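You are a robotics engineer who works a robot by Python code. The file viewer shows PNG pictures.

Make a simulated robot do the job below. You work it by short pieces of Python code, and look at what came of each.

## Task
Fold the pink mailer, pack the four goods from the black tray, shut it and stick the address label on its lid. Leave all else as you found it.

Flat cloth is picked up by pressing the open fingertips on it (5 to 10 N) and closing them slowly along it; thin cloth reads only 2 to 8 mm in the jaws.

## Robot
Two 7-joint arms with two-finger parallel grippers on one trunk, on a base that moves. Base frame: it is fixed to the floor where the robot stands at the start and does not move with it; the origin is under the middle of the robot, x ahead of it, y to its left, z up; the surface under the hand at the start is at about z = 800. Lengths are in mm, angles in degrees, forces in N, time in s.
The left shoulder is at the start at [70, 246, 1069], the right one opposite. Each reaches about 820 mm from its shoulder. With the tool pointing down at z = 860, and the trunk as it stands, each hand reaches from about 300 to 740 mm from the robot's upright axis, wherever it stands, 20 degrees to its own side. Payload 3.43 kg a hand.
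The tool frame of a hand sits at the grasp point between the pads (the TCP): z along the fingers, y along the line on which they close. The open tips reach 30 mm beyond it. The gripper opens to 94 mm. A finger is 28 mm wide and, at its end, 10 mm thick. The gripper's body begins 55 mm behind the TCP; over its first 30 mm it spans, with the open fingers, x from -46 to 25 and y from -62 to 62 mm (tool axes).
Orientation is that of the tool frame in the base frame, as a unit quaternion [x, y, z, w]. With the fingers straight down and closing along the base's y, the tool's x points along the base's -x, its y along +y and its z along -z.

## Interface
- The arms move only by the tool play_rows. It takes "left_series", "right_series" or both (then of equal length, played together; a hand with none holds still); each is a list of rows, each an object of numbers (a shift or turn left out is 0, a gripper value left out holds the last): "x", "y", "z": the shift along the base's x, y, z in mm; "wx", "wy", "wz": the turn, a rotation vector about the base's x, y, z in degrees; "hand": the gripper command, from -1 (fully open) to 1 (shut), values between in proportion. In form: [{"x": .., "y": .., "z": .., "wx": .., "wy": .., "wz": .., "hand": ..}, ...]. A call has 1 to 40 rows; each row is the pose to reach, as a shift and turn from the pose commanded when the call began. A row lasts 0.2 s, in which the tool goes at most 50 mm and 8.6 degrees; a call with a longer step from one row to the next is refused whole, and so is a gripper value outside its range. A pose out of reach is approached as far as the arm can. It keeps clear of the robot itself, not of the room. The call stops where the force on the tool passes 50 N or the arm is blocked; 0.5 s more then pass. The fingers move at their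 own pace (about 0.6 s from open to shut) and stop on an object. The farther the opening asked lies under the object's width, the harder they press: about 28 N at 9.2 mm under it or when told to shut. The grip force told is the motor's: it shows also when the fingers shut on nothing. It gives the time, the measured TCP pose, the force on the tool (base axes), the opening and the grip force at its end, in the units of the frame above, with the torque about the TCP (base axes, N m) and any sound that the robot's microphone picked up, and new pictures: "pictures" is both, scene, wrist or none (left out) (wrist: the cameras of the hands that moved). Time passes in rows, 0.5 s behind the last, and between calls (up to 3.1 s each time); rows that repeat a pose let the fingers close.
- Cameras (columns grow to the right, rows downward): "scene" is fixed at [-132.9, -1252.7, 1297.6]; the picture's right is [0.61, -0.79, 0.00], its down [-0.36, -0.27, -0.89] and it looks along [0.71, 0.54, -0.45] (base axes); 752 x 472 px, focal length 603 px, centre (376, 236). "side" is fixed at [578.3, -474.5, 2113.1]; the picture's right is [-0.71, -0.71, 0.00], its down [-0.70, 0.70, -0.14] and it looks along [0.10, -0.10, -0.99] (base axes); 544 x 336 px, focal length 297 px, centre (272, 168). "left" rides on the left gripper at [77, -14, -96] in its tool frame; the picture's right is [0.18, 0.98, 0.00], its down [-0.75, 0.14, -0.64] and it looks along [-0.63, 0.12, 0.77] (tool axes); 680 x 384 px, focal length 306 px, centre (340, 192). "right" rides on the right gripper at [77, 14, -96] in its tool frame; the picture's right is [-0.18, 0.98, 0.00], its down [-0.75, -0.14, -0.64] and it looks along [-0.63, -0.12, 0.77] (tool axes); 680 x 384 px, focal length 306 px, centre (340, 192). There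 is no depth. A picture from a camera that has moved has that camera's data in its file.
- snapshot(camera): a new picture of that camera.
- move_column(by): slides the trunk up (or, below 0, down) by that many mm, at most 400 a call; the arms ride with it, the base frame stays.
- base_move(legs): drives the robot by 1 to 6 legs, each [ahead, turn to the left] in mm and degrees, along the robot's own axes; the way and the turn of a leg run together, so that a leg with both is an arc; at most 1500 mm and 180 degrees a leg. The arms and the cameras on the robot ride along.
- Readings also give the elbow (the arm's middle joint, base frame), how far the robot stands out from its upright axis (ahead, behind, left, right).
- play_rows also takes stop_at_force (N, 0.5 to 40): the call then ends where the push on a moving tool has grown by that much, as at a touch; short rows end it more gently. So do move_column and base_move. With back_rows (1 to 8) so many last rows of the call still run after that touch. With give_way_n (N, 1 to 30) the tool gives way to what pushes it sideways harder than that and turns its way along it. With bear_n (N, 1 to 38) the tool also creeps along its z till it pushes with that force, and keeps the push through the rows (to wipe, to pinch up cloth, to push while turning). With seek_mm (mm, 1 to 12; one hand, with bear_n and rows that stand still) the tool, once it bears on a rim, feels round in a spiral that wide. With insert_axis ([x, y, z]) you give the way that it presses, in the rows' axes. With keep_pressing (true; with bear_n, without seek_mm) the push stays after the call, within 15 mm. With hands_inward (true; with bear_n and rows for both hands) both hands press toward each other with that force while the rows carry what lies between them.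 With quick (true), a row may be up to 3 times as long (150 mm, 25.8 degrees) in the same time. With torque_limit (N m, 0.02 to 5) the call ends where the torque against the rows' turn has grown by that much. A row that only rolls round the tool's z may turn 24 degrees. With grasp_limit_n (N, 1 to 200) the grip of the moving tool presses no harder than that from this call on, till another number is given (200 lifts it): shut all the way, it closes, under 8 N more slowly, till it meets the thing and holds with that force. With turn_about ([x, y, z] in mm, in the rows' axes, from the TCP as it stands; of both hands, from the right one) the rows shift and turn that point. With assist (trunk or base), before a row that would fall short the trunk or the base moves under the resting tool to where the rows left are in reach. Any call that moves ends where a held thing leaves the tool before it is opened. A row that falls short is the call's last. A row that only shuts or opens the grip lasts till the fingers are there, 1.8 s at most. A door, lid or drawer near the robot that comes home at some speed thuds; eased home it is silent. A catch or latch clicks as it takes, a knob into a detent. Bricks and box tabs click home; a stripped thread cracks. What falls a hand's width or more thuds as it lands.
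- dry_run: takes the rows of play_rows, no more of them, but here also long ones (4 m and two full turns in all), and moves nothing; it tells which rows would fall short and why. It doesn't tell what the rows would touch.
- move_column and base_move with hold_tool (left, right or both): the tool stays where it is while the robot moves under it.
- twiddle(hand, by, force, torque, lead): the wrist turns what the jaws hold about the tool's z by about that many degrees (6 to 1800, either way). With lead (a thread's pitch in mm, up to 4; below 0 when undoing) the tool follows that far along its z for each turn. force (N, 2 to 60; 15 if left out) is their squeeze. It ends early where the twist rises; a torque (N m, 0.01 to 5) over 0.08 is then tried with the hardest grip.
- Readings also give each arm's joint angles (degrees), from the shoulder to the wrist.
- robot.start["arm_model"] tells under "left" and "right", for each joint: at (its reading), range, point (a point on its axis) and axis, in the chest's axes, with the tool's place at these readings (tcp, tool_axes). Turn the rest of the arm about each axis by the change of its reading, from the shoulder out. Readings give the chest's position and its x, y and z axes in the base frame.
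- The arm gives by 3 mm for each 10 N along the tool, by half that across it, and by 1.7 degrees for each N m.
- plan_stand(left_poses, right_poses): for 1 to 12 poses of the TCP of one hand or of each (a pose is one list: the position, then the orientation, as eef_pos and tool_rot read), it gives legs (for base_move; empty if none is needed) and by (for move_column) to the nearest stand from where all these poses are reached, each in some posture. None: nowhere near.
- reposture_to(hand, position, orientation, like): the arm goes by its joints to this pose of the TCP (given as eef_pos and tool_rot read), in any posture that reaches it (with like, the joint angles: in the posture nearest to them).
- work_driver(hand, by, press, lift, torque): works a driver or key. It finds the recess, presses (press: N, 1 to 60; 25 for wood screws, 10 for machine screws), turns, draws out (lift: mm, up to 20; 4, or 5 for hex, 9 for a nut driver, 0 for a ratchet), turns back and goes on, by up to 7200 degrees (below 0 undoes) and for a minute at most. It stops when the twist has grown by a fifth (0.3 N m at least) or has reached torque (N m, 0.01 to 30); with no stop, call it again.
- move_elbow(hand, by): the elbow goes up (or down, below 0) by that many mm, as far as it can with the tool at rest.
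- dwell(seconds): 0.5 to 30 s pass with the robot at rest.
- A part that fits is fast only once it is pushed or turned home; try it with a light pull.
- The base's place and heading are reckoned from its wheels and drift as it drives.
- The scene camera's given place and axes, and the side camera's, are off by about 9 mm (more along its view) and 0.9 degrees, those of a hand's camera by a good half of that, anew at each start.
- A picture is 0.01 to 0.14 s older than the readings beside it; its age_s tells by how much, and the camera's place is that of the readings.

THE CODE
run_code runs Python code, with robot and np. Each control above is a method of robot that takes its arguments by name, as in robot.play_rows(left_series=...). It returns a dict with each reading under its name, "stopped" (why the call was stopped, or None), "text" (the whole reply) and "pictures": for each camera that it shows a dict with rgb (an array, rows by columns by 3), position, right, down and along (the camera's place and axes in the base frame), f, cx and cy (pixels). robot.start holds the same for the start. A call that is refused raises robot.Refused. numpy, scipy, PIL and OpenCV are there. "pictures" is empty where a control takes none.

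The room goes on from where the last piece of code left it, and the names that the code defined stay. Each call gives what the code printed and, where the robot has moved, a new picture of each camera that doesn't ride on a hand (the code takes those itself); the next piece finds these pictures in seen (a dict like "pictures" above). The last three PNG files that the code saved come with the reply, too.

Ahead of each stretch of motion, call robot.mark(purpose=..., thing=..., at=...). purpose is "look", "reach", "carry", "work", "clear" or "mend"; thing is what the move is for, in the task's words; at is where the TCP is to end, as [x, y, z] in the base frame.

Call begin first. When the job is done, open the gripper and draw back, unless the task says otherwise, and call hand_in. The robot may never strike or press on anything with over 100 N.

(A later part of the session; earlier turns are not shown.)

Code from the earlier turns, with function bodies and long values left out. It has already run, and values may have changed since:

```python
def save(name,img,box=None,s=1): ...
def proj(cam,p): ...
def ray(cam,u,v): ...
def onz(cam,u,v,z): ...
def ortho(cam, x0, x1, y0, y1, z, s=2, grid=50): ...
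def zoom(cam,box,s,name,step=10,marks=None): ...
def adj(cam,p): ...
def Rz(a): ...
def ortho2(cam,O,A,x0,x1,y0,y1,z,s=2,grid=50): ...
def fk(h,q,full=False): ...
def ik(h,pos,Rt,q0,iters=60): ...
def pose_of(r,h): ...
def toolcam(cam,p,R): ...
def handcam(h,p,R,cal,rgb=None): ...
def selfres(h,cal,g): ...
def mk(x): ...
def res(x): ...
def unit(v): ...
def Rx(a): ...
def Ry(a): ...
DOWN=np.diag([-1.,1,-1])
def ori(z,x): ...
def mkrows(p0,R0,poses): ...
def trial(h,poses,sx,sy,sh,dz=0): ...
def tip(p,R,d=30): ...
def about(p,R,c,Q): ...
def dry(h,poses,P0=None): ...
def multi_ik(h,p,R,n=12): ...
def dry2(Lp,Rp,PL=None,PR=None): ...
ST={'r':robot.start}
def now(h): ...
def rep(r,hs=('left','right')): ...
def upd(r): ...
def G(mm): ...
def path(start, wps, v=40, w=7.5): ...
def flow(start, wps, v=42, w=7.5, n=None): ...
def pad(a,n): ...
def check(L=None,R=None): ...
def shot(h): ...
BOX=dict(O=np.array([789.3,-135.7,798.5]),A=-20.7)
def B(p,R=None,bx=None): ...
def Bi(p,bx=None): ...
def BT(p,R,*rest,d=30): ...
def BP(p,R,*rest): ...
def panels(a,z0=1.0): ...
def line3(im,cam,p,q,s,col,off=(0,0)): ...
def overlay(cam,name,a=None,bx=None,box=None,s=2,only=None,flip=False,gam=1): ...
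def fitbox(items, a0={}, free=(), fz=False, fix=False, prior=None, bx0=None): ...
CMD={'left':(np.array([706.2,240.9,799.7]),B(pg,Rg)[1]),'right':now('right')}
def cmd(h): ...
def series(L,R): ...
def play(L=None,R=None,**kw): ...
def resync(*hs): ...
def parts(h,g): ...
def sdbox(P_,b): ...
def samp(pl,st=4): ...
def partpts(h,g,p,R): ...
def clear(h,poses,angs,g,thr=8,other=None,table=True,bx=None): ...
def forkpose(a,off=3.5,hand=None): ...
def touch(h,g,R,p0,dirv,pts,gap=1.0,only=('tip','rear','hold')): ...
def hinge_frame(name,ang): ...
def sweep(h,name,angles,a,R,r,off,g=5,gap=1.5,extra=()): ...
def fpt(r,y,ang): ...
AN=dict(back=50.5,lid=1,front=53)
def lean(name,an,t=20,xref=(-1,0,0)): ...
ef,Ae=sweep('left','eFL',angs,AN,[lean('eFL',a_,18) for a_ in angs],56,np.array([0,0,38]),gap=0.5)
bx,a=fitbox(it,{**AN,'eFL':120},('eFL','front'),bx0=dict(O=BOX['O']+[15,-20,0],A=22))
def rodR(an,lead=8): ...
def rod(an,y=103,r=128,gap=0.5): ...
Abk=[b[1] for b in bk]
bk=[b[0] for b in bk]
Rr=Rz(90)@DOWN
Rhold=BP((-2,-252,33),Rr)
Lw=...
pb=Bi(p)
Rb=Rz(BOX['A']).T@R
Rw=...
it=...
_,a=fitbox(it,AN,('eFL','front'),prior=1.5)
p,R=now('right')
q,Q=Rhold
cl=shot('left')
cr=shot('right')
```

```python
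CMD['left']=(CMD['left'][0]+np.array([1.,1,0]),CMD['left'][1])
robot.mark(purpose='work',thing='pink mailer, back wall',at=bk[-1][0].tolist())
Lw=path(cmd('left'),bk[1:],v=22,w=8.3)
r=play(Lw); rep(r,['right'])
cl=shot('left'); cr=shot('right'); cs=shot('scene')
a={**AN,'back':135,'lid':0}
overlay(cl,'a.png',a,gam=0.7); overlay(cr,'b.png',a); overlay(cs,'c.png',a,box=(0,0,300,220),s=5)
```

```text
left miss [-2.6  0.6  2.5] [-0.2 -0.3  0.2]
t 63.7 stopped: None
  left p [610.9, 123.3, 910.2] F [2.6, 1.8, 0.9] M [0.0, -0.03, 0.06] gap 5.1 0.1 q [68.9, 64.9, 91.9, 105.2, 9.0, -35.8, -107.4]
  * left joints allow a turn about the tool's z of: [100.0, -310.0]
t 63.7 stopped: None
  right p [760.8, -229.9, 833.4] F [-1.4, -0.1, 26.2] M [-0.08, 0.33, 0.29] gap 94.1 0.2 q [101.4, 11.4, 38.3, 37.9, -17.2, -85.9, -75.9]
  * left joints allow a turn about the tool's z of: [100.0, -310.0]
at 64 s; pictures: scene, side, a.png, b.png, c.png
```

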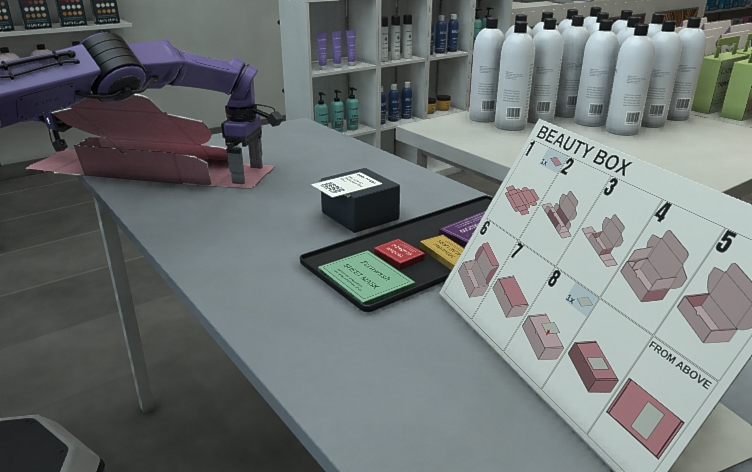

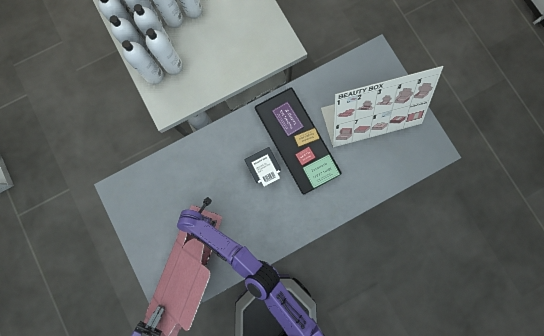

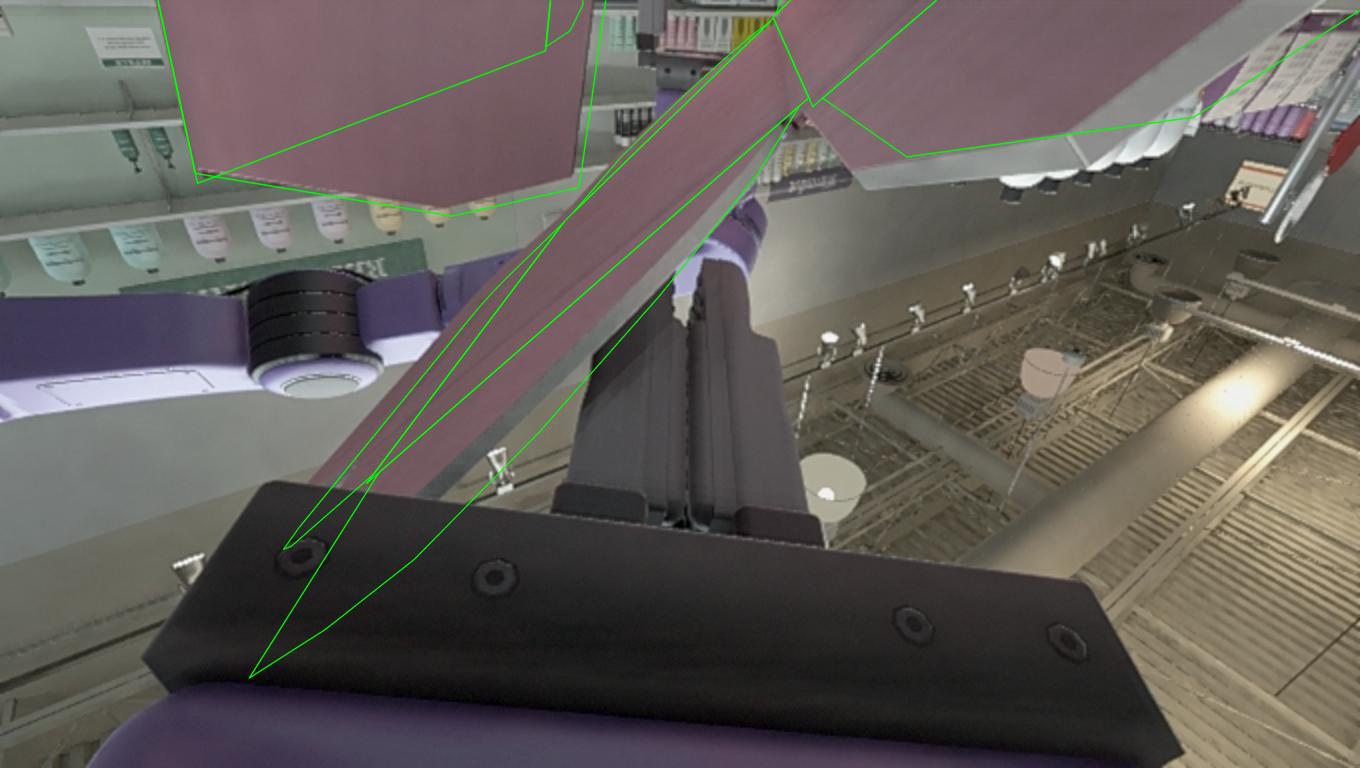

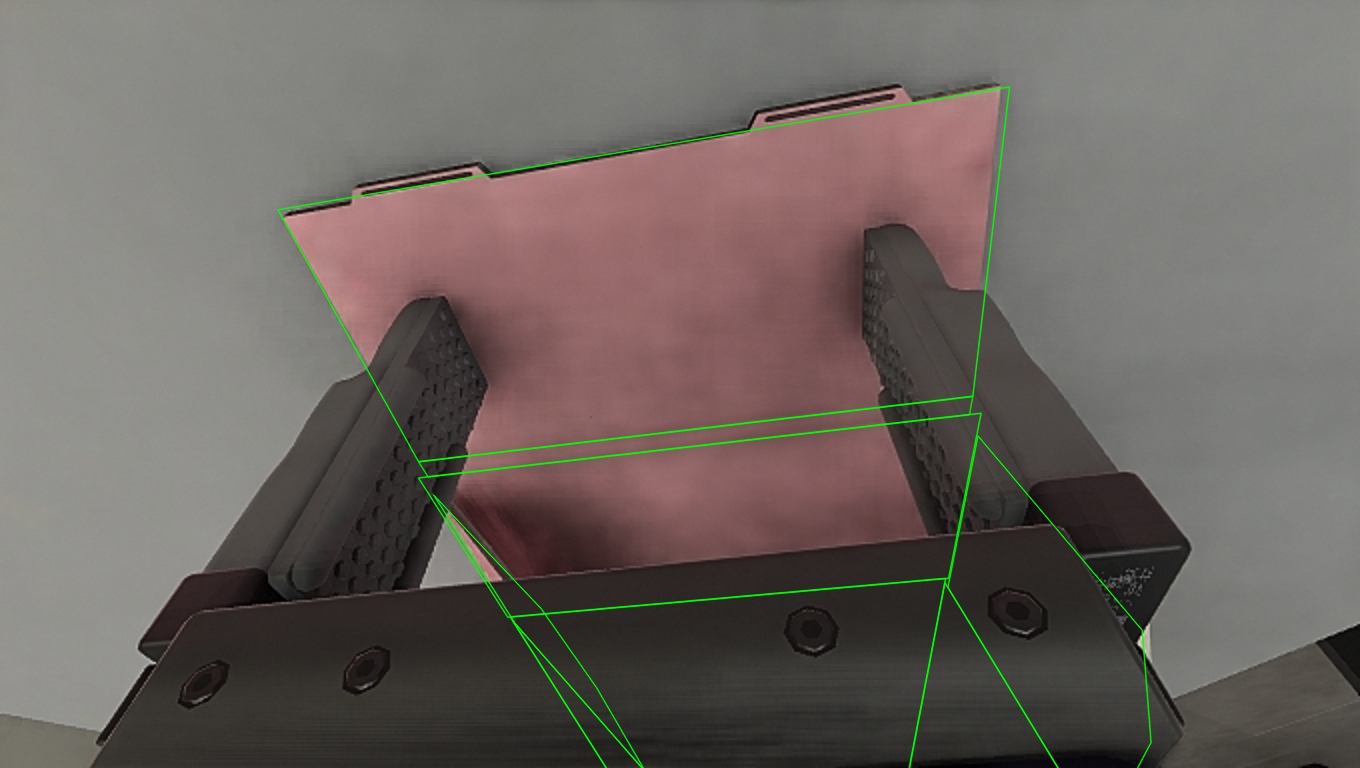

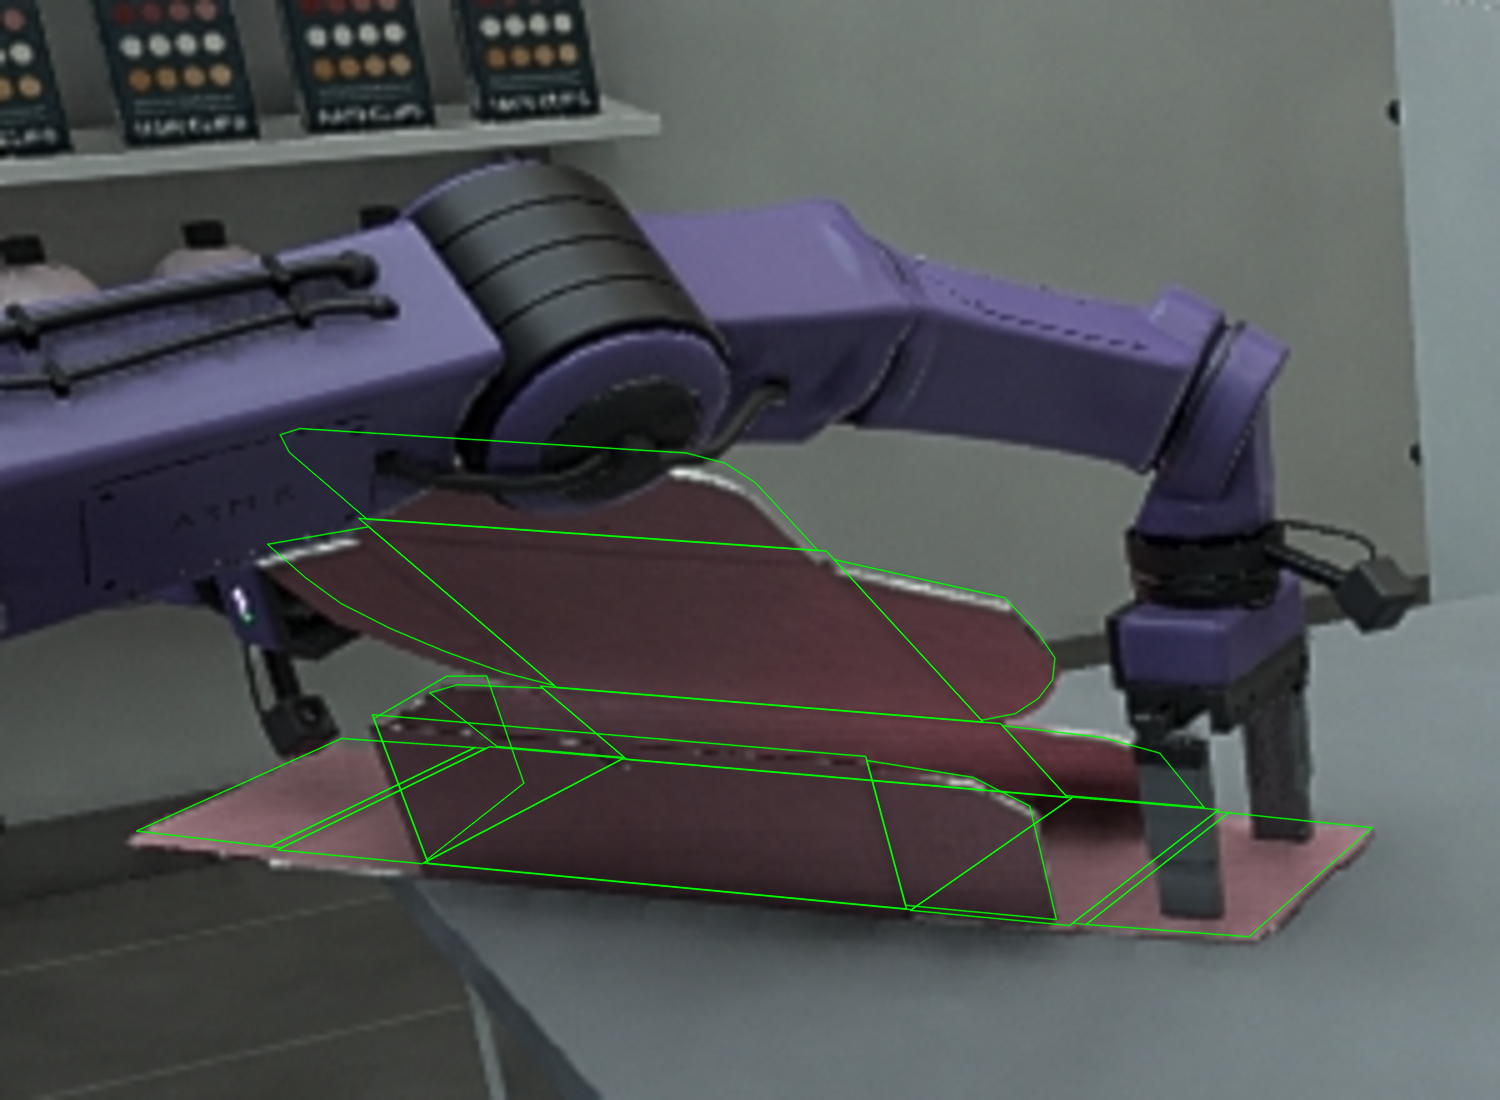

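```python
Lw=path(cmd('left'),[bk[i] for i in (11,9,8,7,6,5,4)],v=30,w=8.3)
robot.mark(purpose='clear',thing='pink mailer, back wall',at=Lw[-1][0].tolist())
r=play(Lw)
cl=shot('left'); cs=shot('scene'); cd=shot('side')
a={**AN,'back':85,'lid':1}
overlay(cl,'a.png',a,gam=0.7); overlay(cd,'b.png',a,box=(70,180,280,336),s=6); overlay(cs,'c.png',a,box=(0,0,300,220),s=5)
```

```text
left miss [-1.9 -0.7 -0.1] [-0.1 -0.1  0.2]
t 66.5 stopped: None
  left p [728.2, 172.7, 918.9] F [0.4, -0.2, 0.4] M [0.0, -0.03, 0.01] gap 5.6 0.0 q [71.0, 46.2, 93.7, 65.4, 22.9, -65.8, -75.4]
  * left joints allow a turn about the tool's z of: [120.0, -260.0]
at 66 s; pictures: scene, side, a.png, b.png, c.png
```

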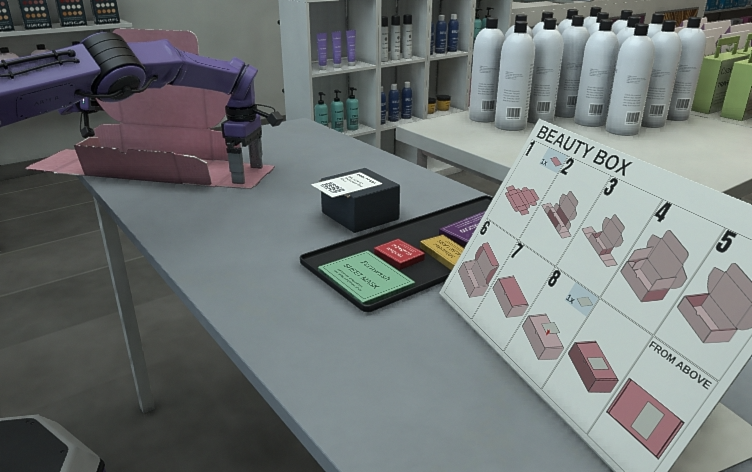

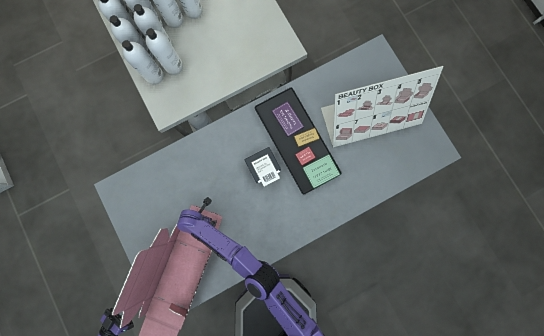

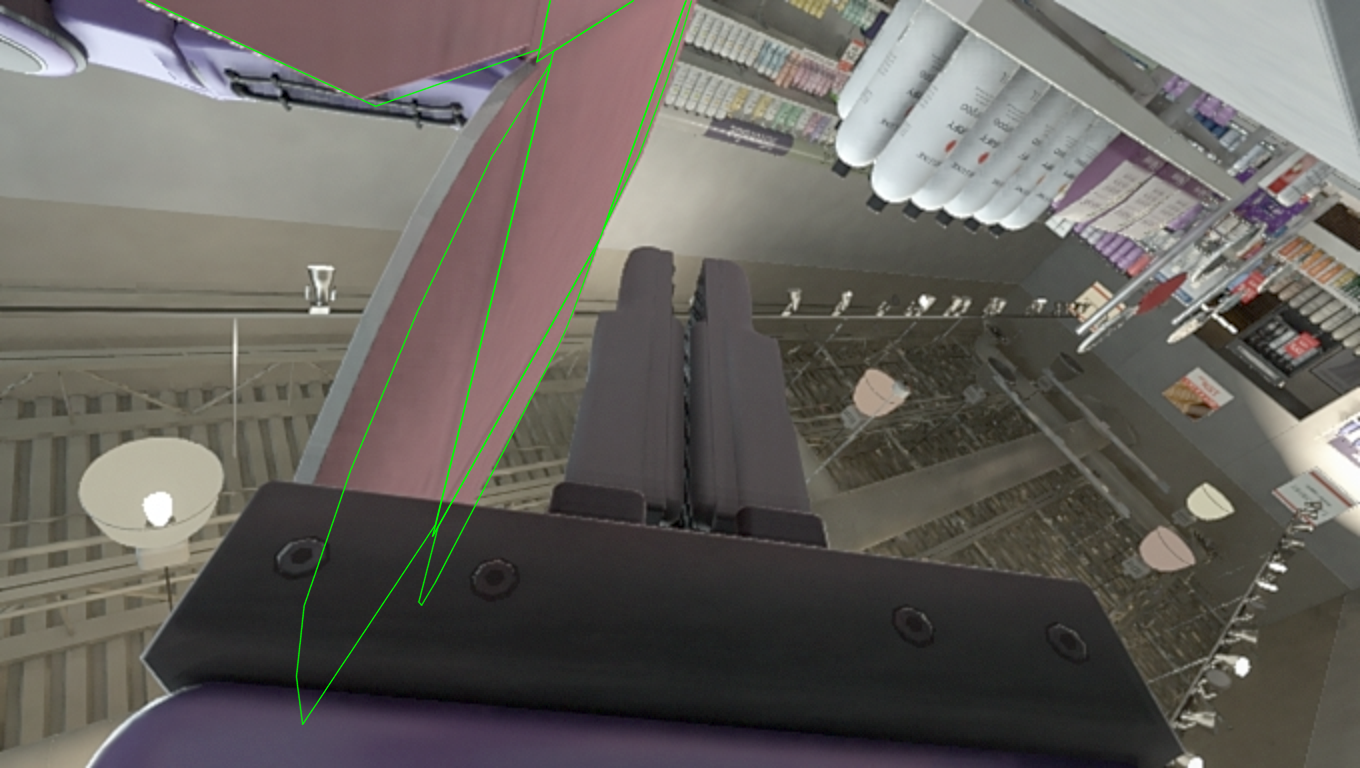

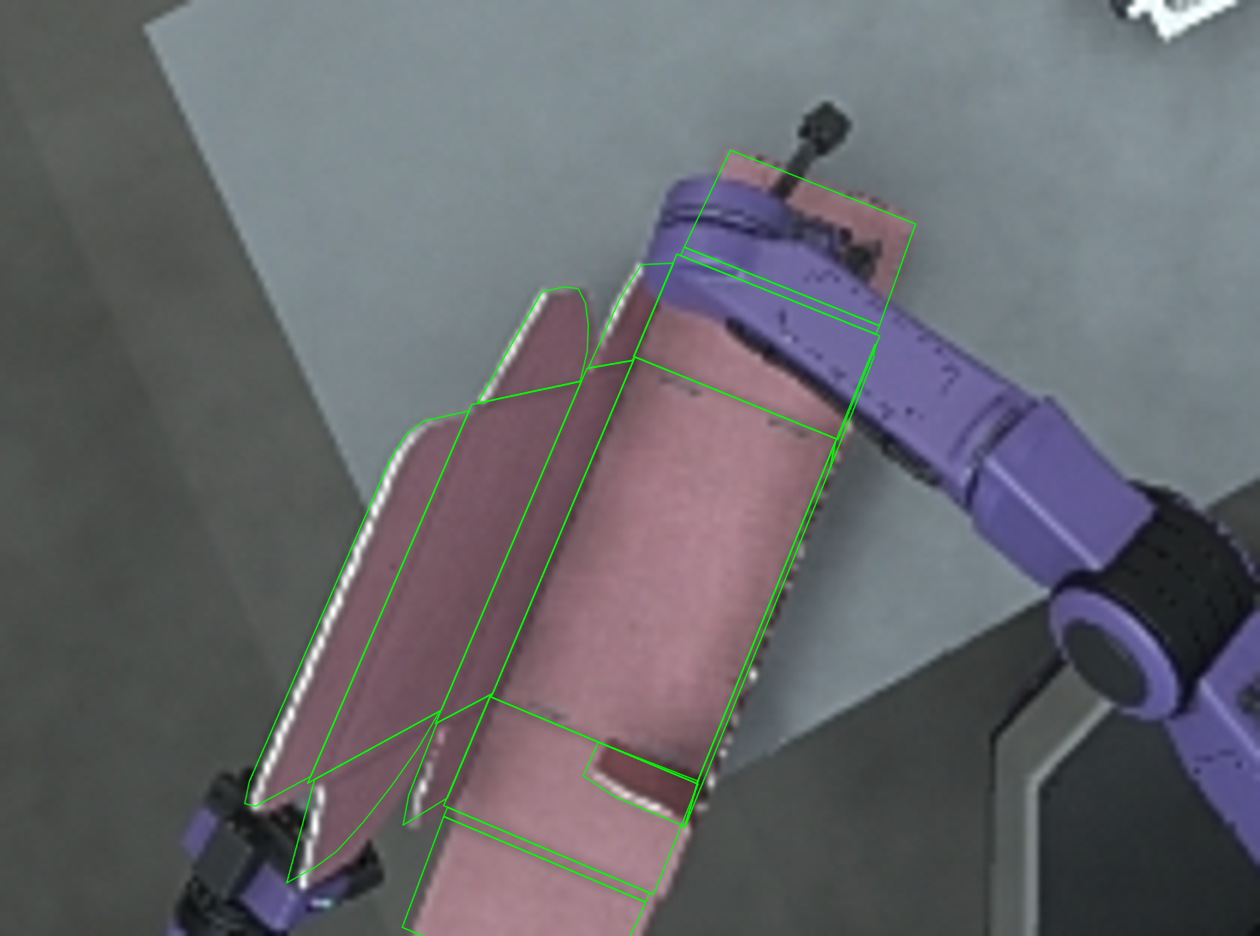

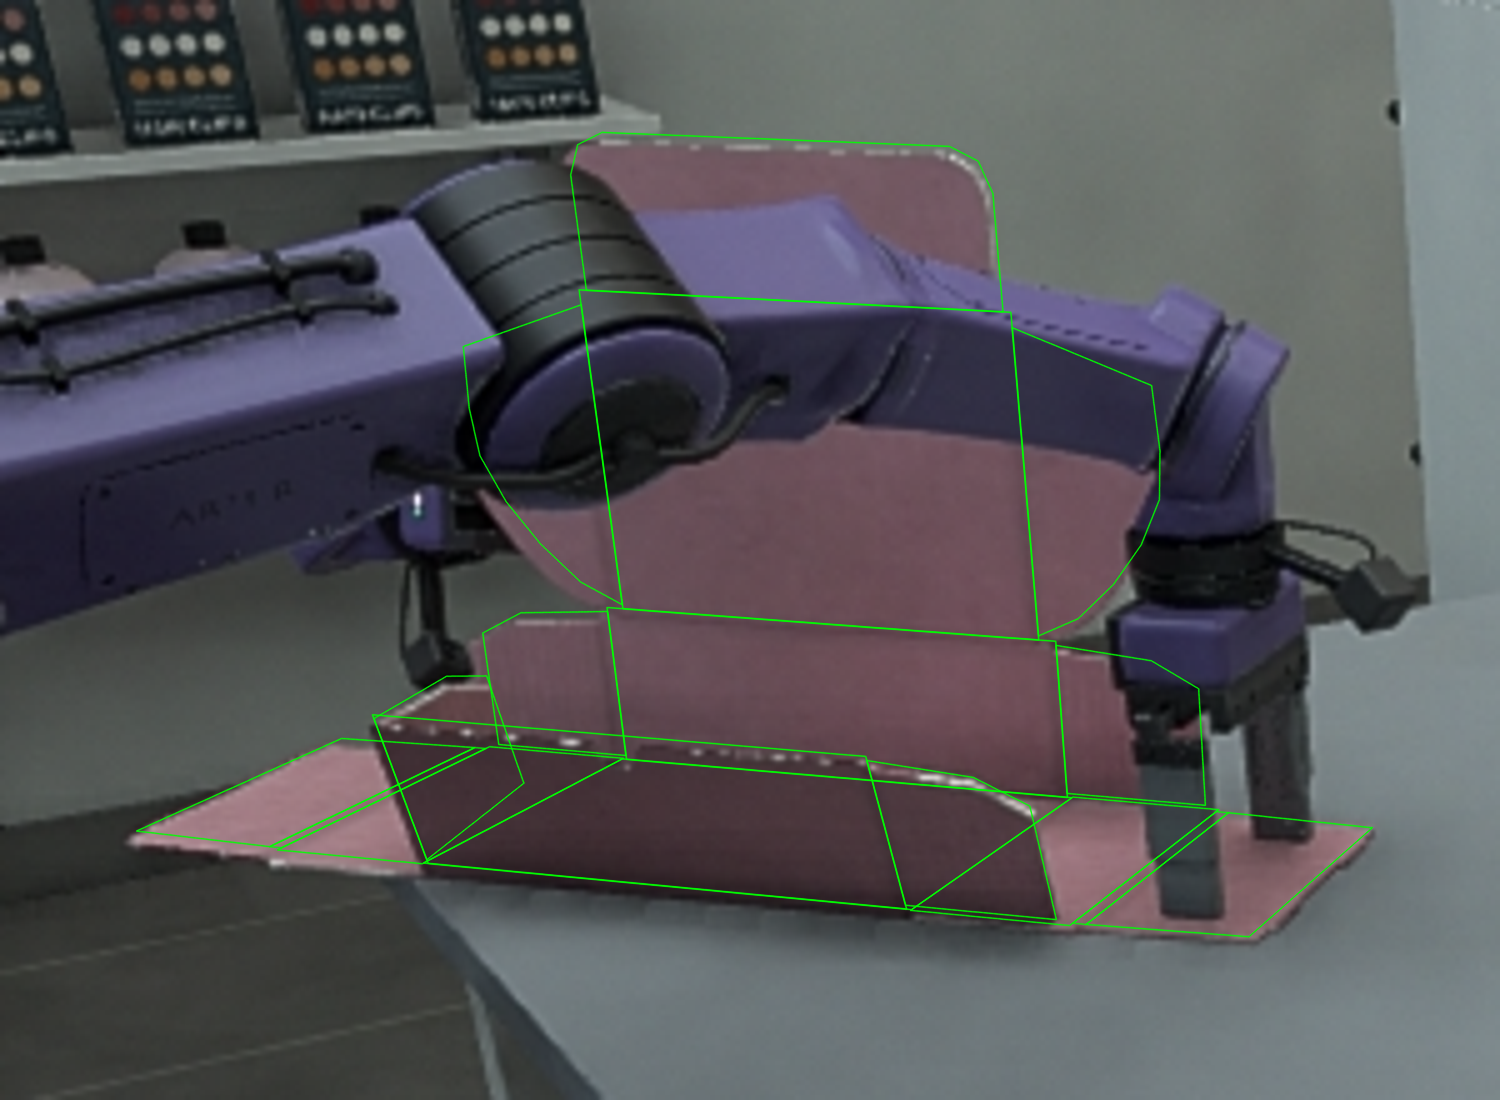

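```python
BOX['O']=np.array([661.0,-0.8,800.]); BOX['A']=23.8
AN.update(back=85,lid=1,wL=6,front=79.5,eFL=93)
def unpress(h,k=0.33):
    p,R=now(h); F=np.array(ST['r'][h+'_force']); CMD[h]=(p-R[:,2]*k*(F@R[:,2])*-1,R)
angs=[-9,4,20,38,56,74,92,108,122,132,136]
eR=[Rz(-10+30*max(a_,0)/136)@Rx(-45)@DOWN for a_ in angs]
eb,Ab=sweep('left','eBL',angs,AN,eR,60,np.array([3,0,32]),gap=0.5)
print([Bi(e[0]+30*e[1][:,2]).round().tolist() for e in eb])
Rhold=BP((0,-28,33),Rr)
oth=partpts('right',94,*Rhold)
clear('left',eb,Ab,5,other=oth,thr=12)
clear('right',[Rhold],{**AN,'front':90,'back':90},94,thr=25,table=False)
p,R=cmd('left')
Lw=flow((p,R),[(p-R[:,2]*85,R),BP((128,232,88),Rz(-10)@Rx(-55)@DOWN),eb[0]],v=40,w=8)
clear('left',Lw,AN,5,thr=10)
unpress('right'); p,R=now('right'); print(cmd('right')[0],p)
Rw=flow(cmd('right'),[(p+[0,0,20],R),BP((0,-150,60),Rr),BP((0,-28,52),Rr),BP((0,-28,36),Rr)],v=34)
clear('right',Rw[2:],AN,94,thr=8,table=False)
robot.mark(purpose='reach',thing='pink mailer, left back ear',at=eb[0][0].tolist())
if check(Lw+eb[1:],Rw):
    play(Lw,Rw)
    q,Q=Rhold; robot.mark(purpose='work',thing='pink mailer, hold the base down',at=q.tolist())
    play(None,[(q-[0,0,1],Q,None),(q-[0,0,4],Q,None),(q-[0,0,7],Q,None)],bear_n=28,keep_pressing=True)
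cl=shot('left'); cr=shot('right')
overlay(cl,'a.png',AN,gam=0.7); overlay(cr,'b.png',AN)
```

```text
[[108.0, 180.0, 32.0], [94.0, 184.0, 32.0], [78.0, 185.0, 32.0], [58.0, 181.0, 32.0], [41.0, 169.0, 32.0], [28.0, 152.0, 32.0], [22.0, 132.0, 32.0], [22.0, 114.0, 32.0], [25.0, 101.0, 32.0], [28.0, 93.0, 32.0], [30.0, 89.0, 32.0]]
left clear: {('tip+', 'eBL'): (2.1, 0), ('rear+', 'eBL'): (7.5, 0), ('tip-', 'eBL'): (0.5, 0), ('rear-', 'eBL'): (0.8, 0)}
right clear: {('tip+', 'base'): (2.0, 0), ('tip-', 'base'): (2.0, 0), ('tip+', 'front'): (22.5, 0), ('rear+', 'front'): (16.5, 0), ('hold+', 'front'): (15.0, 0), ('body', 'front'): (22.8, 0), ('tip-', 'back'): (22.5, 0), ('rear-', 'back'): (16.5, 0), ('hold-', 'back'): (15.0, 0), ('body', 'back'): (22.8, 0), ('rear-', 'lid'): (16.5, 0), ('hold-', 'lid'): (14.8, 0), ('body', 'lid'): (19.8, 0)}
left clear: {}
[ 760.8 -230.   841.8] [ 760.8 -230.   833.4]
right clear: {('tip+', 'base'): (5.0, 7), ('tip-', 'base'): (5.0, 7)}
dry 27 10 every row is in reach
left miss [-1.7 -2.9  0.3] [ 0.  -0.3  0.1]
right miss [ 0.3 -5.8 -3.6] [-0.3 -0.2 -0.8]
t 71.1 stopped: None
  left p [680.3, 224.8, 853.5] F [-0.7, 0.1, -1.2] M [-0.01, 0.01, -0.02] gap 5.6 0.1 q [104.8, 51.9, 55.1, 81.1, -13.5, -56.8, 26.6]
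  right p [672.6, -32.2, 832.4] F [3.3, -11.1, 39.4] M [-0.32, 0.33, 0.03] gap 94.0 0.1 q [112.7, -2.8, 38.7, 61.9, -19.1, -73.8, -52.1]
  * left joints allow a turn about the tool's z of: [220.0, -180.0]
  * right joints allow a turn about the tool's z of: [150.0, -140.0]
right miss [ 0.3 -5.8  6.4] [-0.3 -0.2 -0.8]
t 71.9 stopped: None
  right p [672.6, -32.2, 832.4] F [3.8, -10.1, 37.0] M [-0.3, 0.25, 0.01] gap 94.0 0.0 q [112.8, -2.8, 38.7, 62.0, -19.1, -73.7, -52.1]
  * right joints allow a turn about the tool's z of: [150.0, -140.0]
at 72 s; pictures: scene, side, a.png, b.png
```

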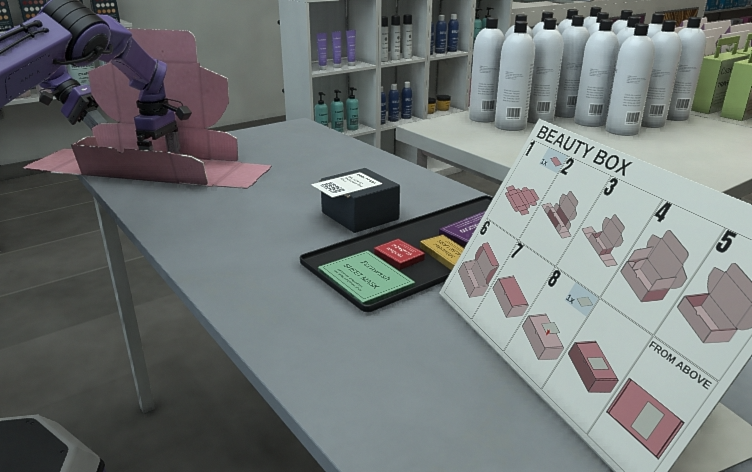

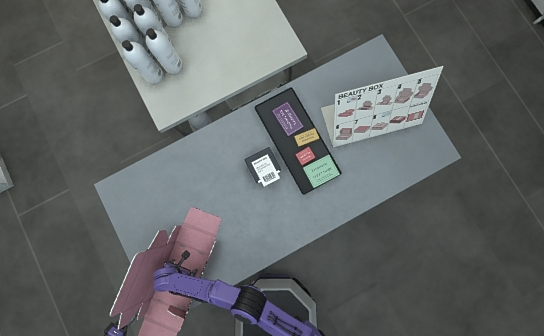

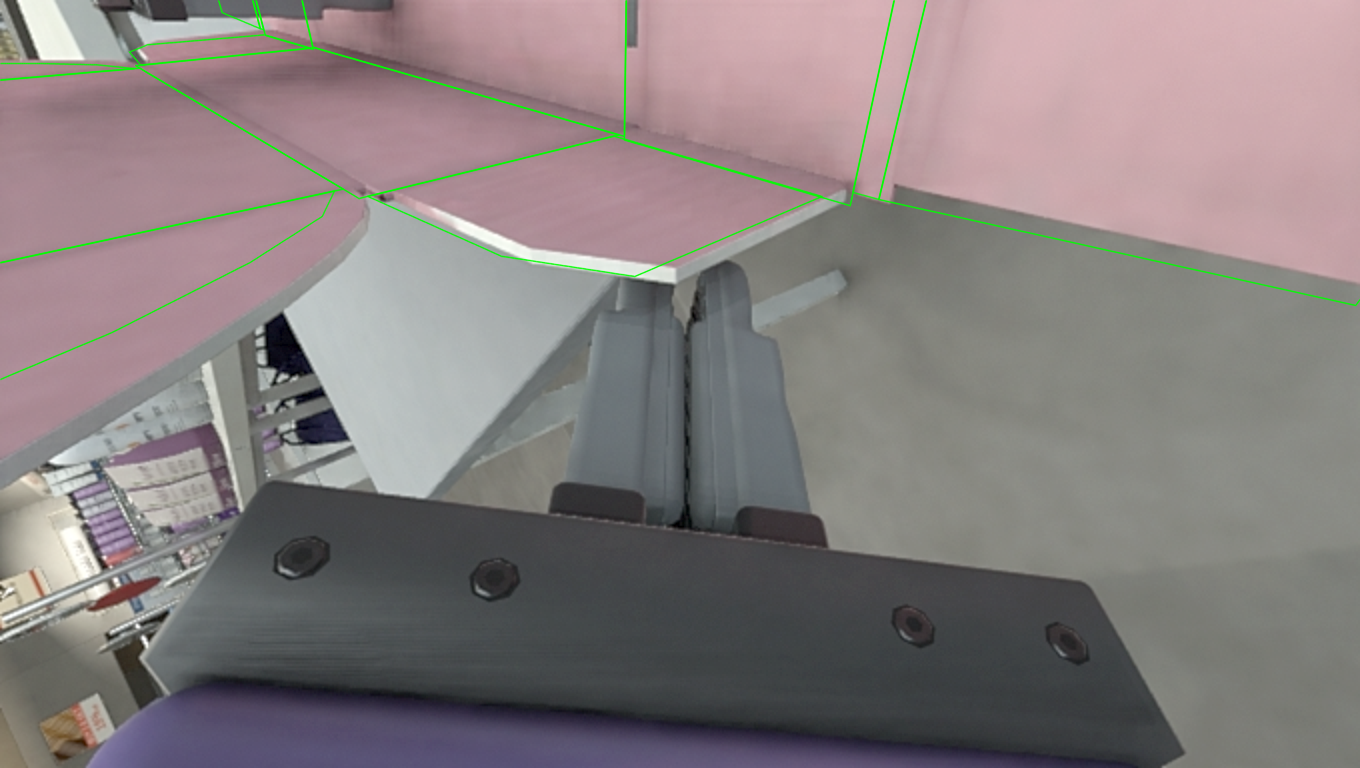

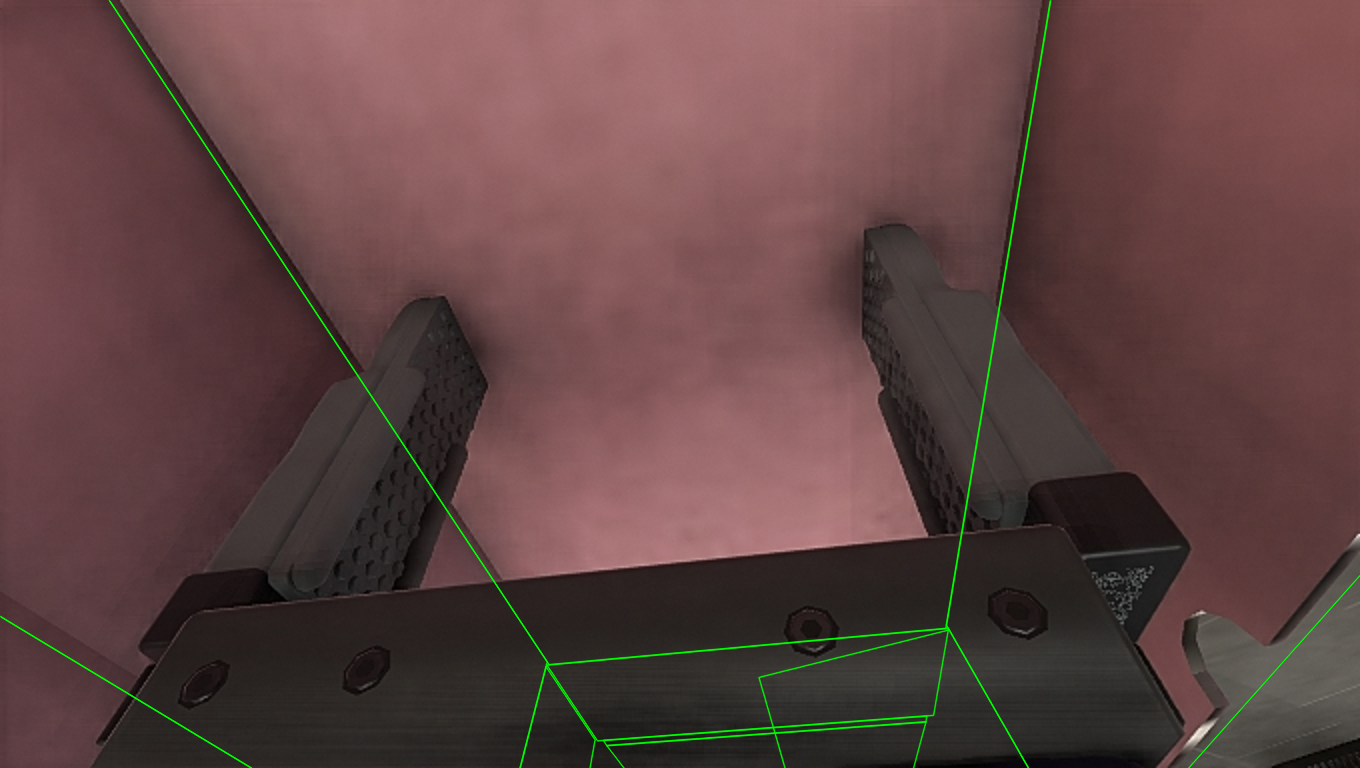

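```python
def unpress(h,k=0.33):
    p,R=now(h); F=np.array(ST['r'][h+'_force']); CMD[h]=(p-R[:,2]*k*(F@R[:,2]),R)
cs=shot('scene'); cd=shot('side')
it=[(cl,('eBL',2),(338,137.5),2),(cl,('eBL',3),(263,127),2),(cl,('back',2),(192,99),2),(cl,('lid',3),(182,97),2),(cl,('back',1),(69,31),2),(cl,('iL',0),(447,93),2),(cl,(57.5,122,1.5),(318,23.5),2),
    (cr,(-79-77*0.17,0,77),(0,0),1e9)][:-1]
pn=panels(AN); print(pn['back'],pn['lid'])
bx,a=fitbox(it,AN,('back',),prior=4)
overlay(cl,'a.png',a,bx=bx,gam=0.7); overlay(cd,'b.png',a,bx=bx,box=(70,180,280,336),s=6); overlay(cs,'c.png',a,bx=bx,box=(0,0,300,220),s=5)
```

```text
[[  79.  -123.     1. ]
 [  85.8 -123.    78.7]
 [  85.8  123.    78.7]
 [  79.   123.     1. ]] [[  85.8 -114.    78.7]
 [  96.6 -114.   233.3]
 [  96.6  114.   233.3]
 [  85.8  114.    78.7]]
box {'O': array([655.6,   5.3, 800. ]), 'A': np.float64(24.2480882384309)} {'back': 84.0}
[[-3.4, 0.3], [0.2, 1.2], [-5.3, 0.2], [-3.7, -2.5], [0.8, 2.8], [12.7, 1.7], [-0.2, -2.1]]
at 72 s; pictures: a.png, b.png, c.png
```

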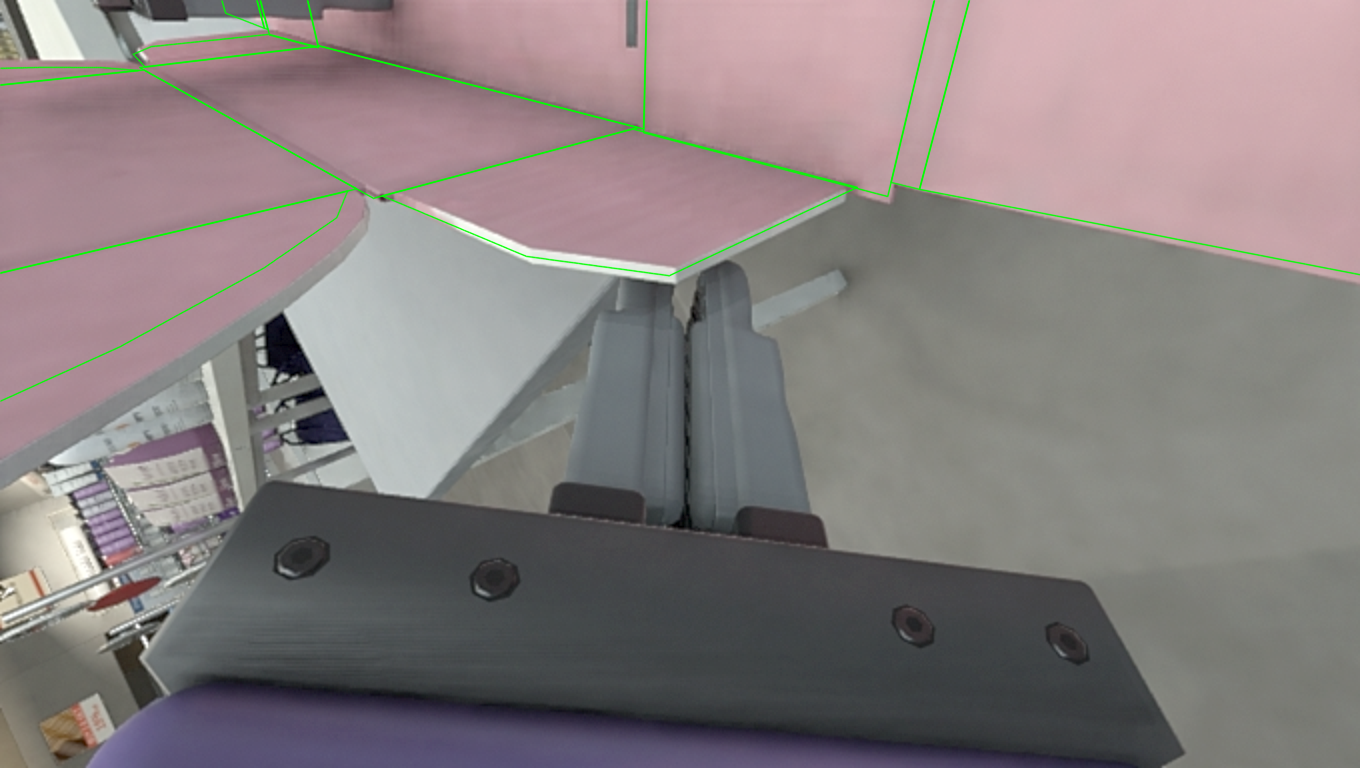

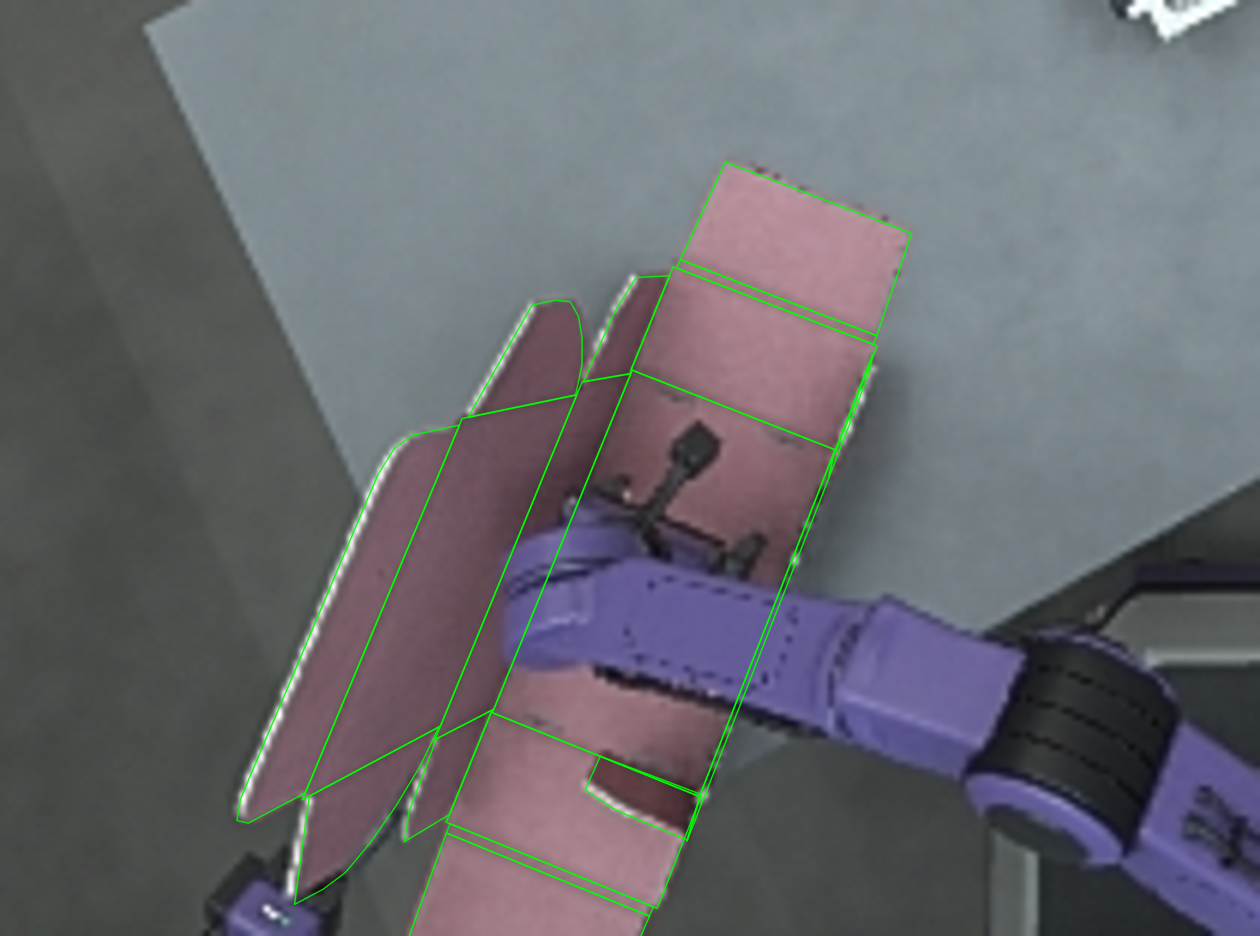

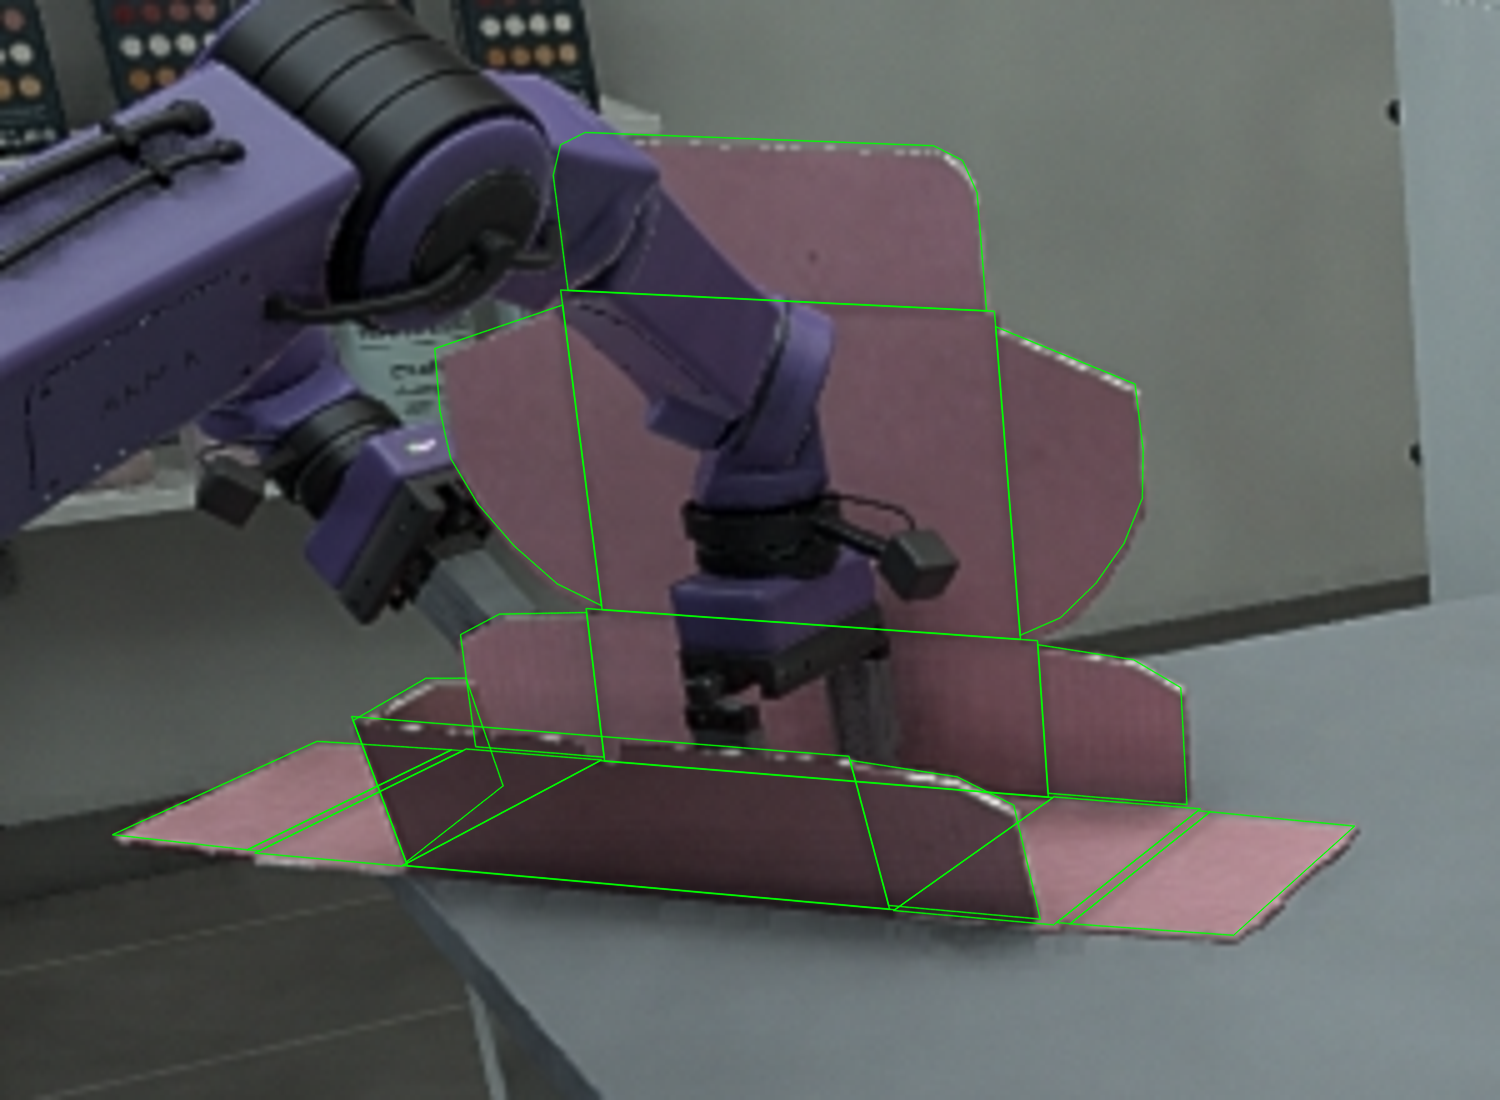

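```python
BOX.update(bx); BOX['O'][1]-=1; AN.update(back=84,wL=2)
CMD['left']=(CMD['left'][0]+np.array([-1.2,-1.7,0]),CMD['left'][1])
angs=[4,20,38,56,74,92,108,122,132,137]
eR=[Rz(-10+30*max(a_,0)/136)@Rx(-45)@DOWN for a_ in angs]
eb,Ab=sweep('left','eBL',angs,AN,eR,60,np.array([3,0,32]),gap=0.5)
oth=partpts('right',94,*now('right'))
clear('left',eb,Ab,5,other=oth,thr=12)
Lw=path(cmd('left'),eb,v=22)
robot.mark(purpose='work',thing='pink mailer, left back ear',at=eb[-1][0].tolist())
r=play(Lw); rep(r,['right'])
c1=shot('left'); overlay(c1,'a.png',{**AN,'eBL':137},gam=0.7)
```

```text
left clear: {('tip+', 'eBL'): (3.9, 0), ('rear+', 'eBL'): (11.7, 0), ('tip-', 'eBL'): (0.6, 9), ('rear-', 'eBL'): (3.4, 0)}
left miss [0.2 0.9 0.7] [0.1 0.  0.1]
t 74.8 stopped: None
  left p [633.0, 113.7, 853.9] F [-0.7, 1.6, 0.1] M [0.0, 0.01, 0.05] gap 5.3 0.1 q [132.8, 26.2, 22.1, 112.6, -40.4, 4.8, 71.6]
  * left joints allow a turn about the tool's z of: [270.0, -250.0]
t 74.8 stopped: None
  right p [672.5, -31.9, 832.5] F [3.9, -10.2, 29.2] M [-0.26, 0.26, 0.02] gap 94.0 0.0 q [112.5, -2.8, 38.5, 62.1, -19.3, -73.2, -52.2]
  * left joints allow a turn about the tool's z of: [270.0, -250.0]
at 75 s; pictures: scene, side, a.png
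```

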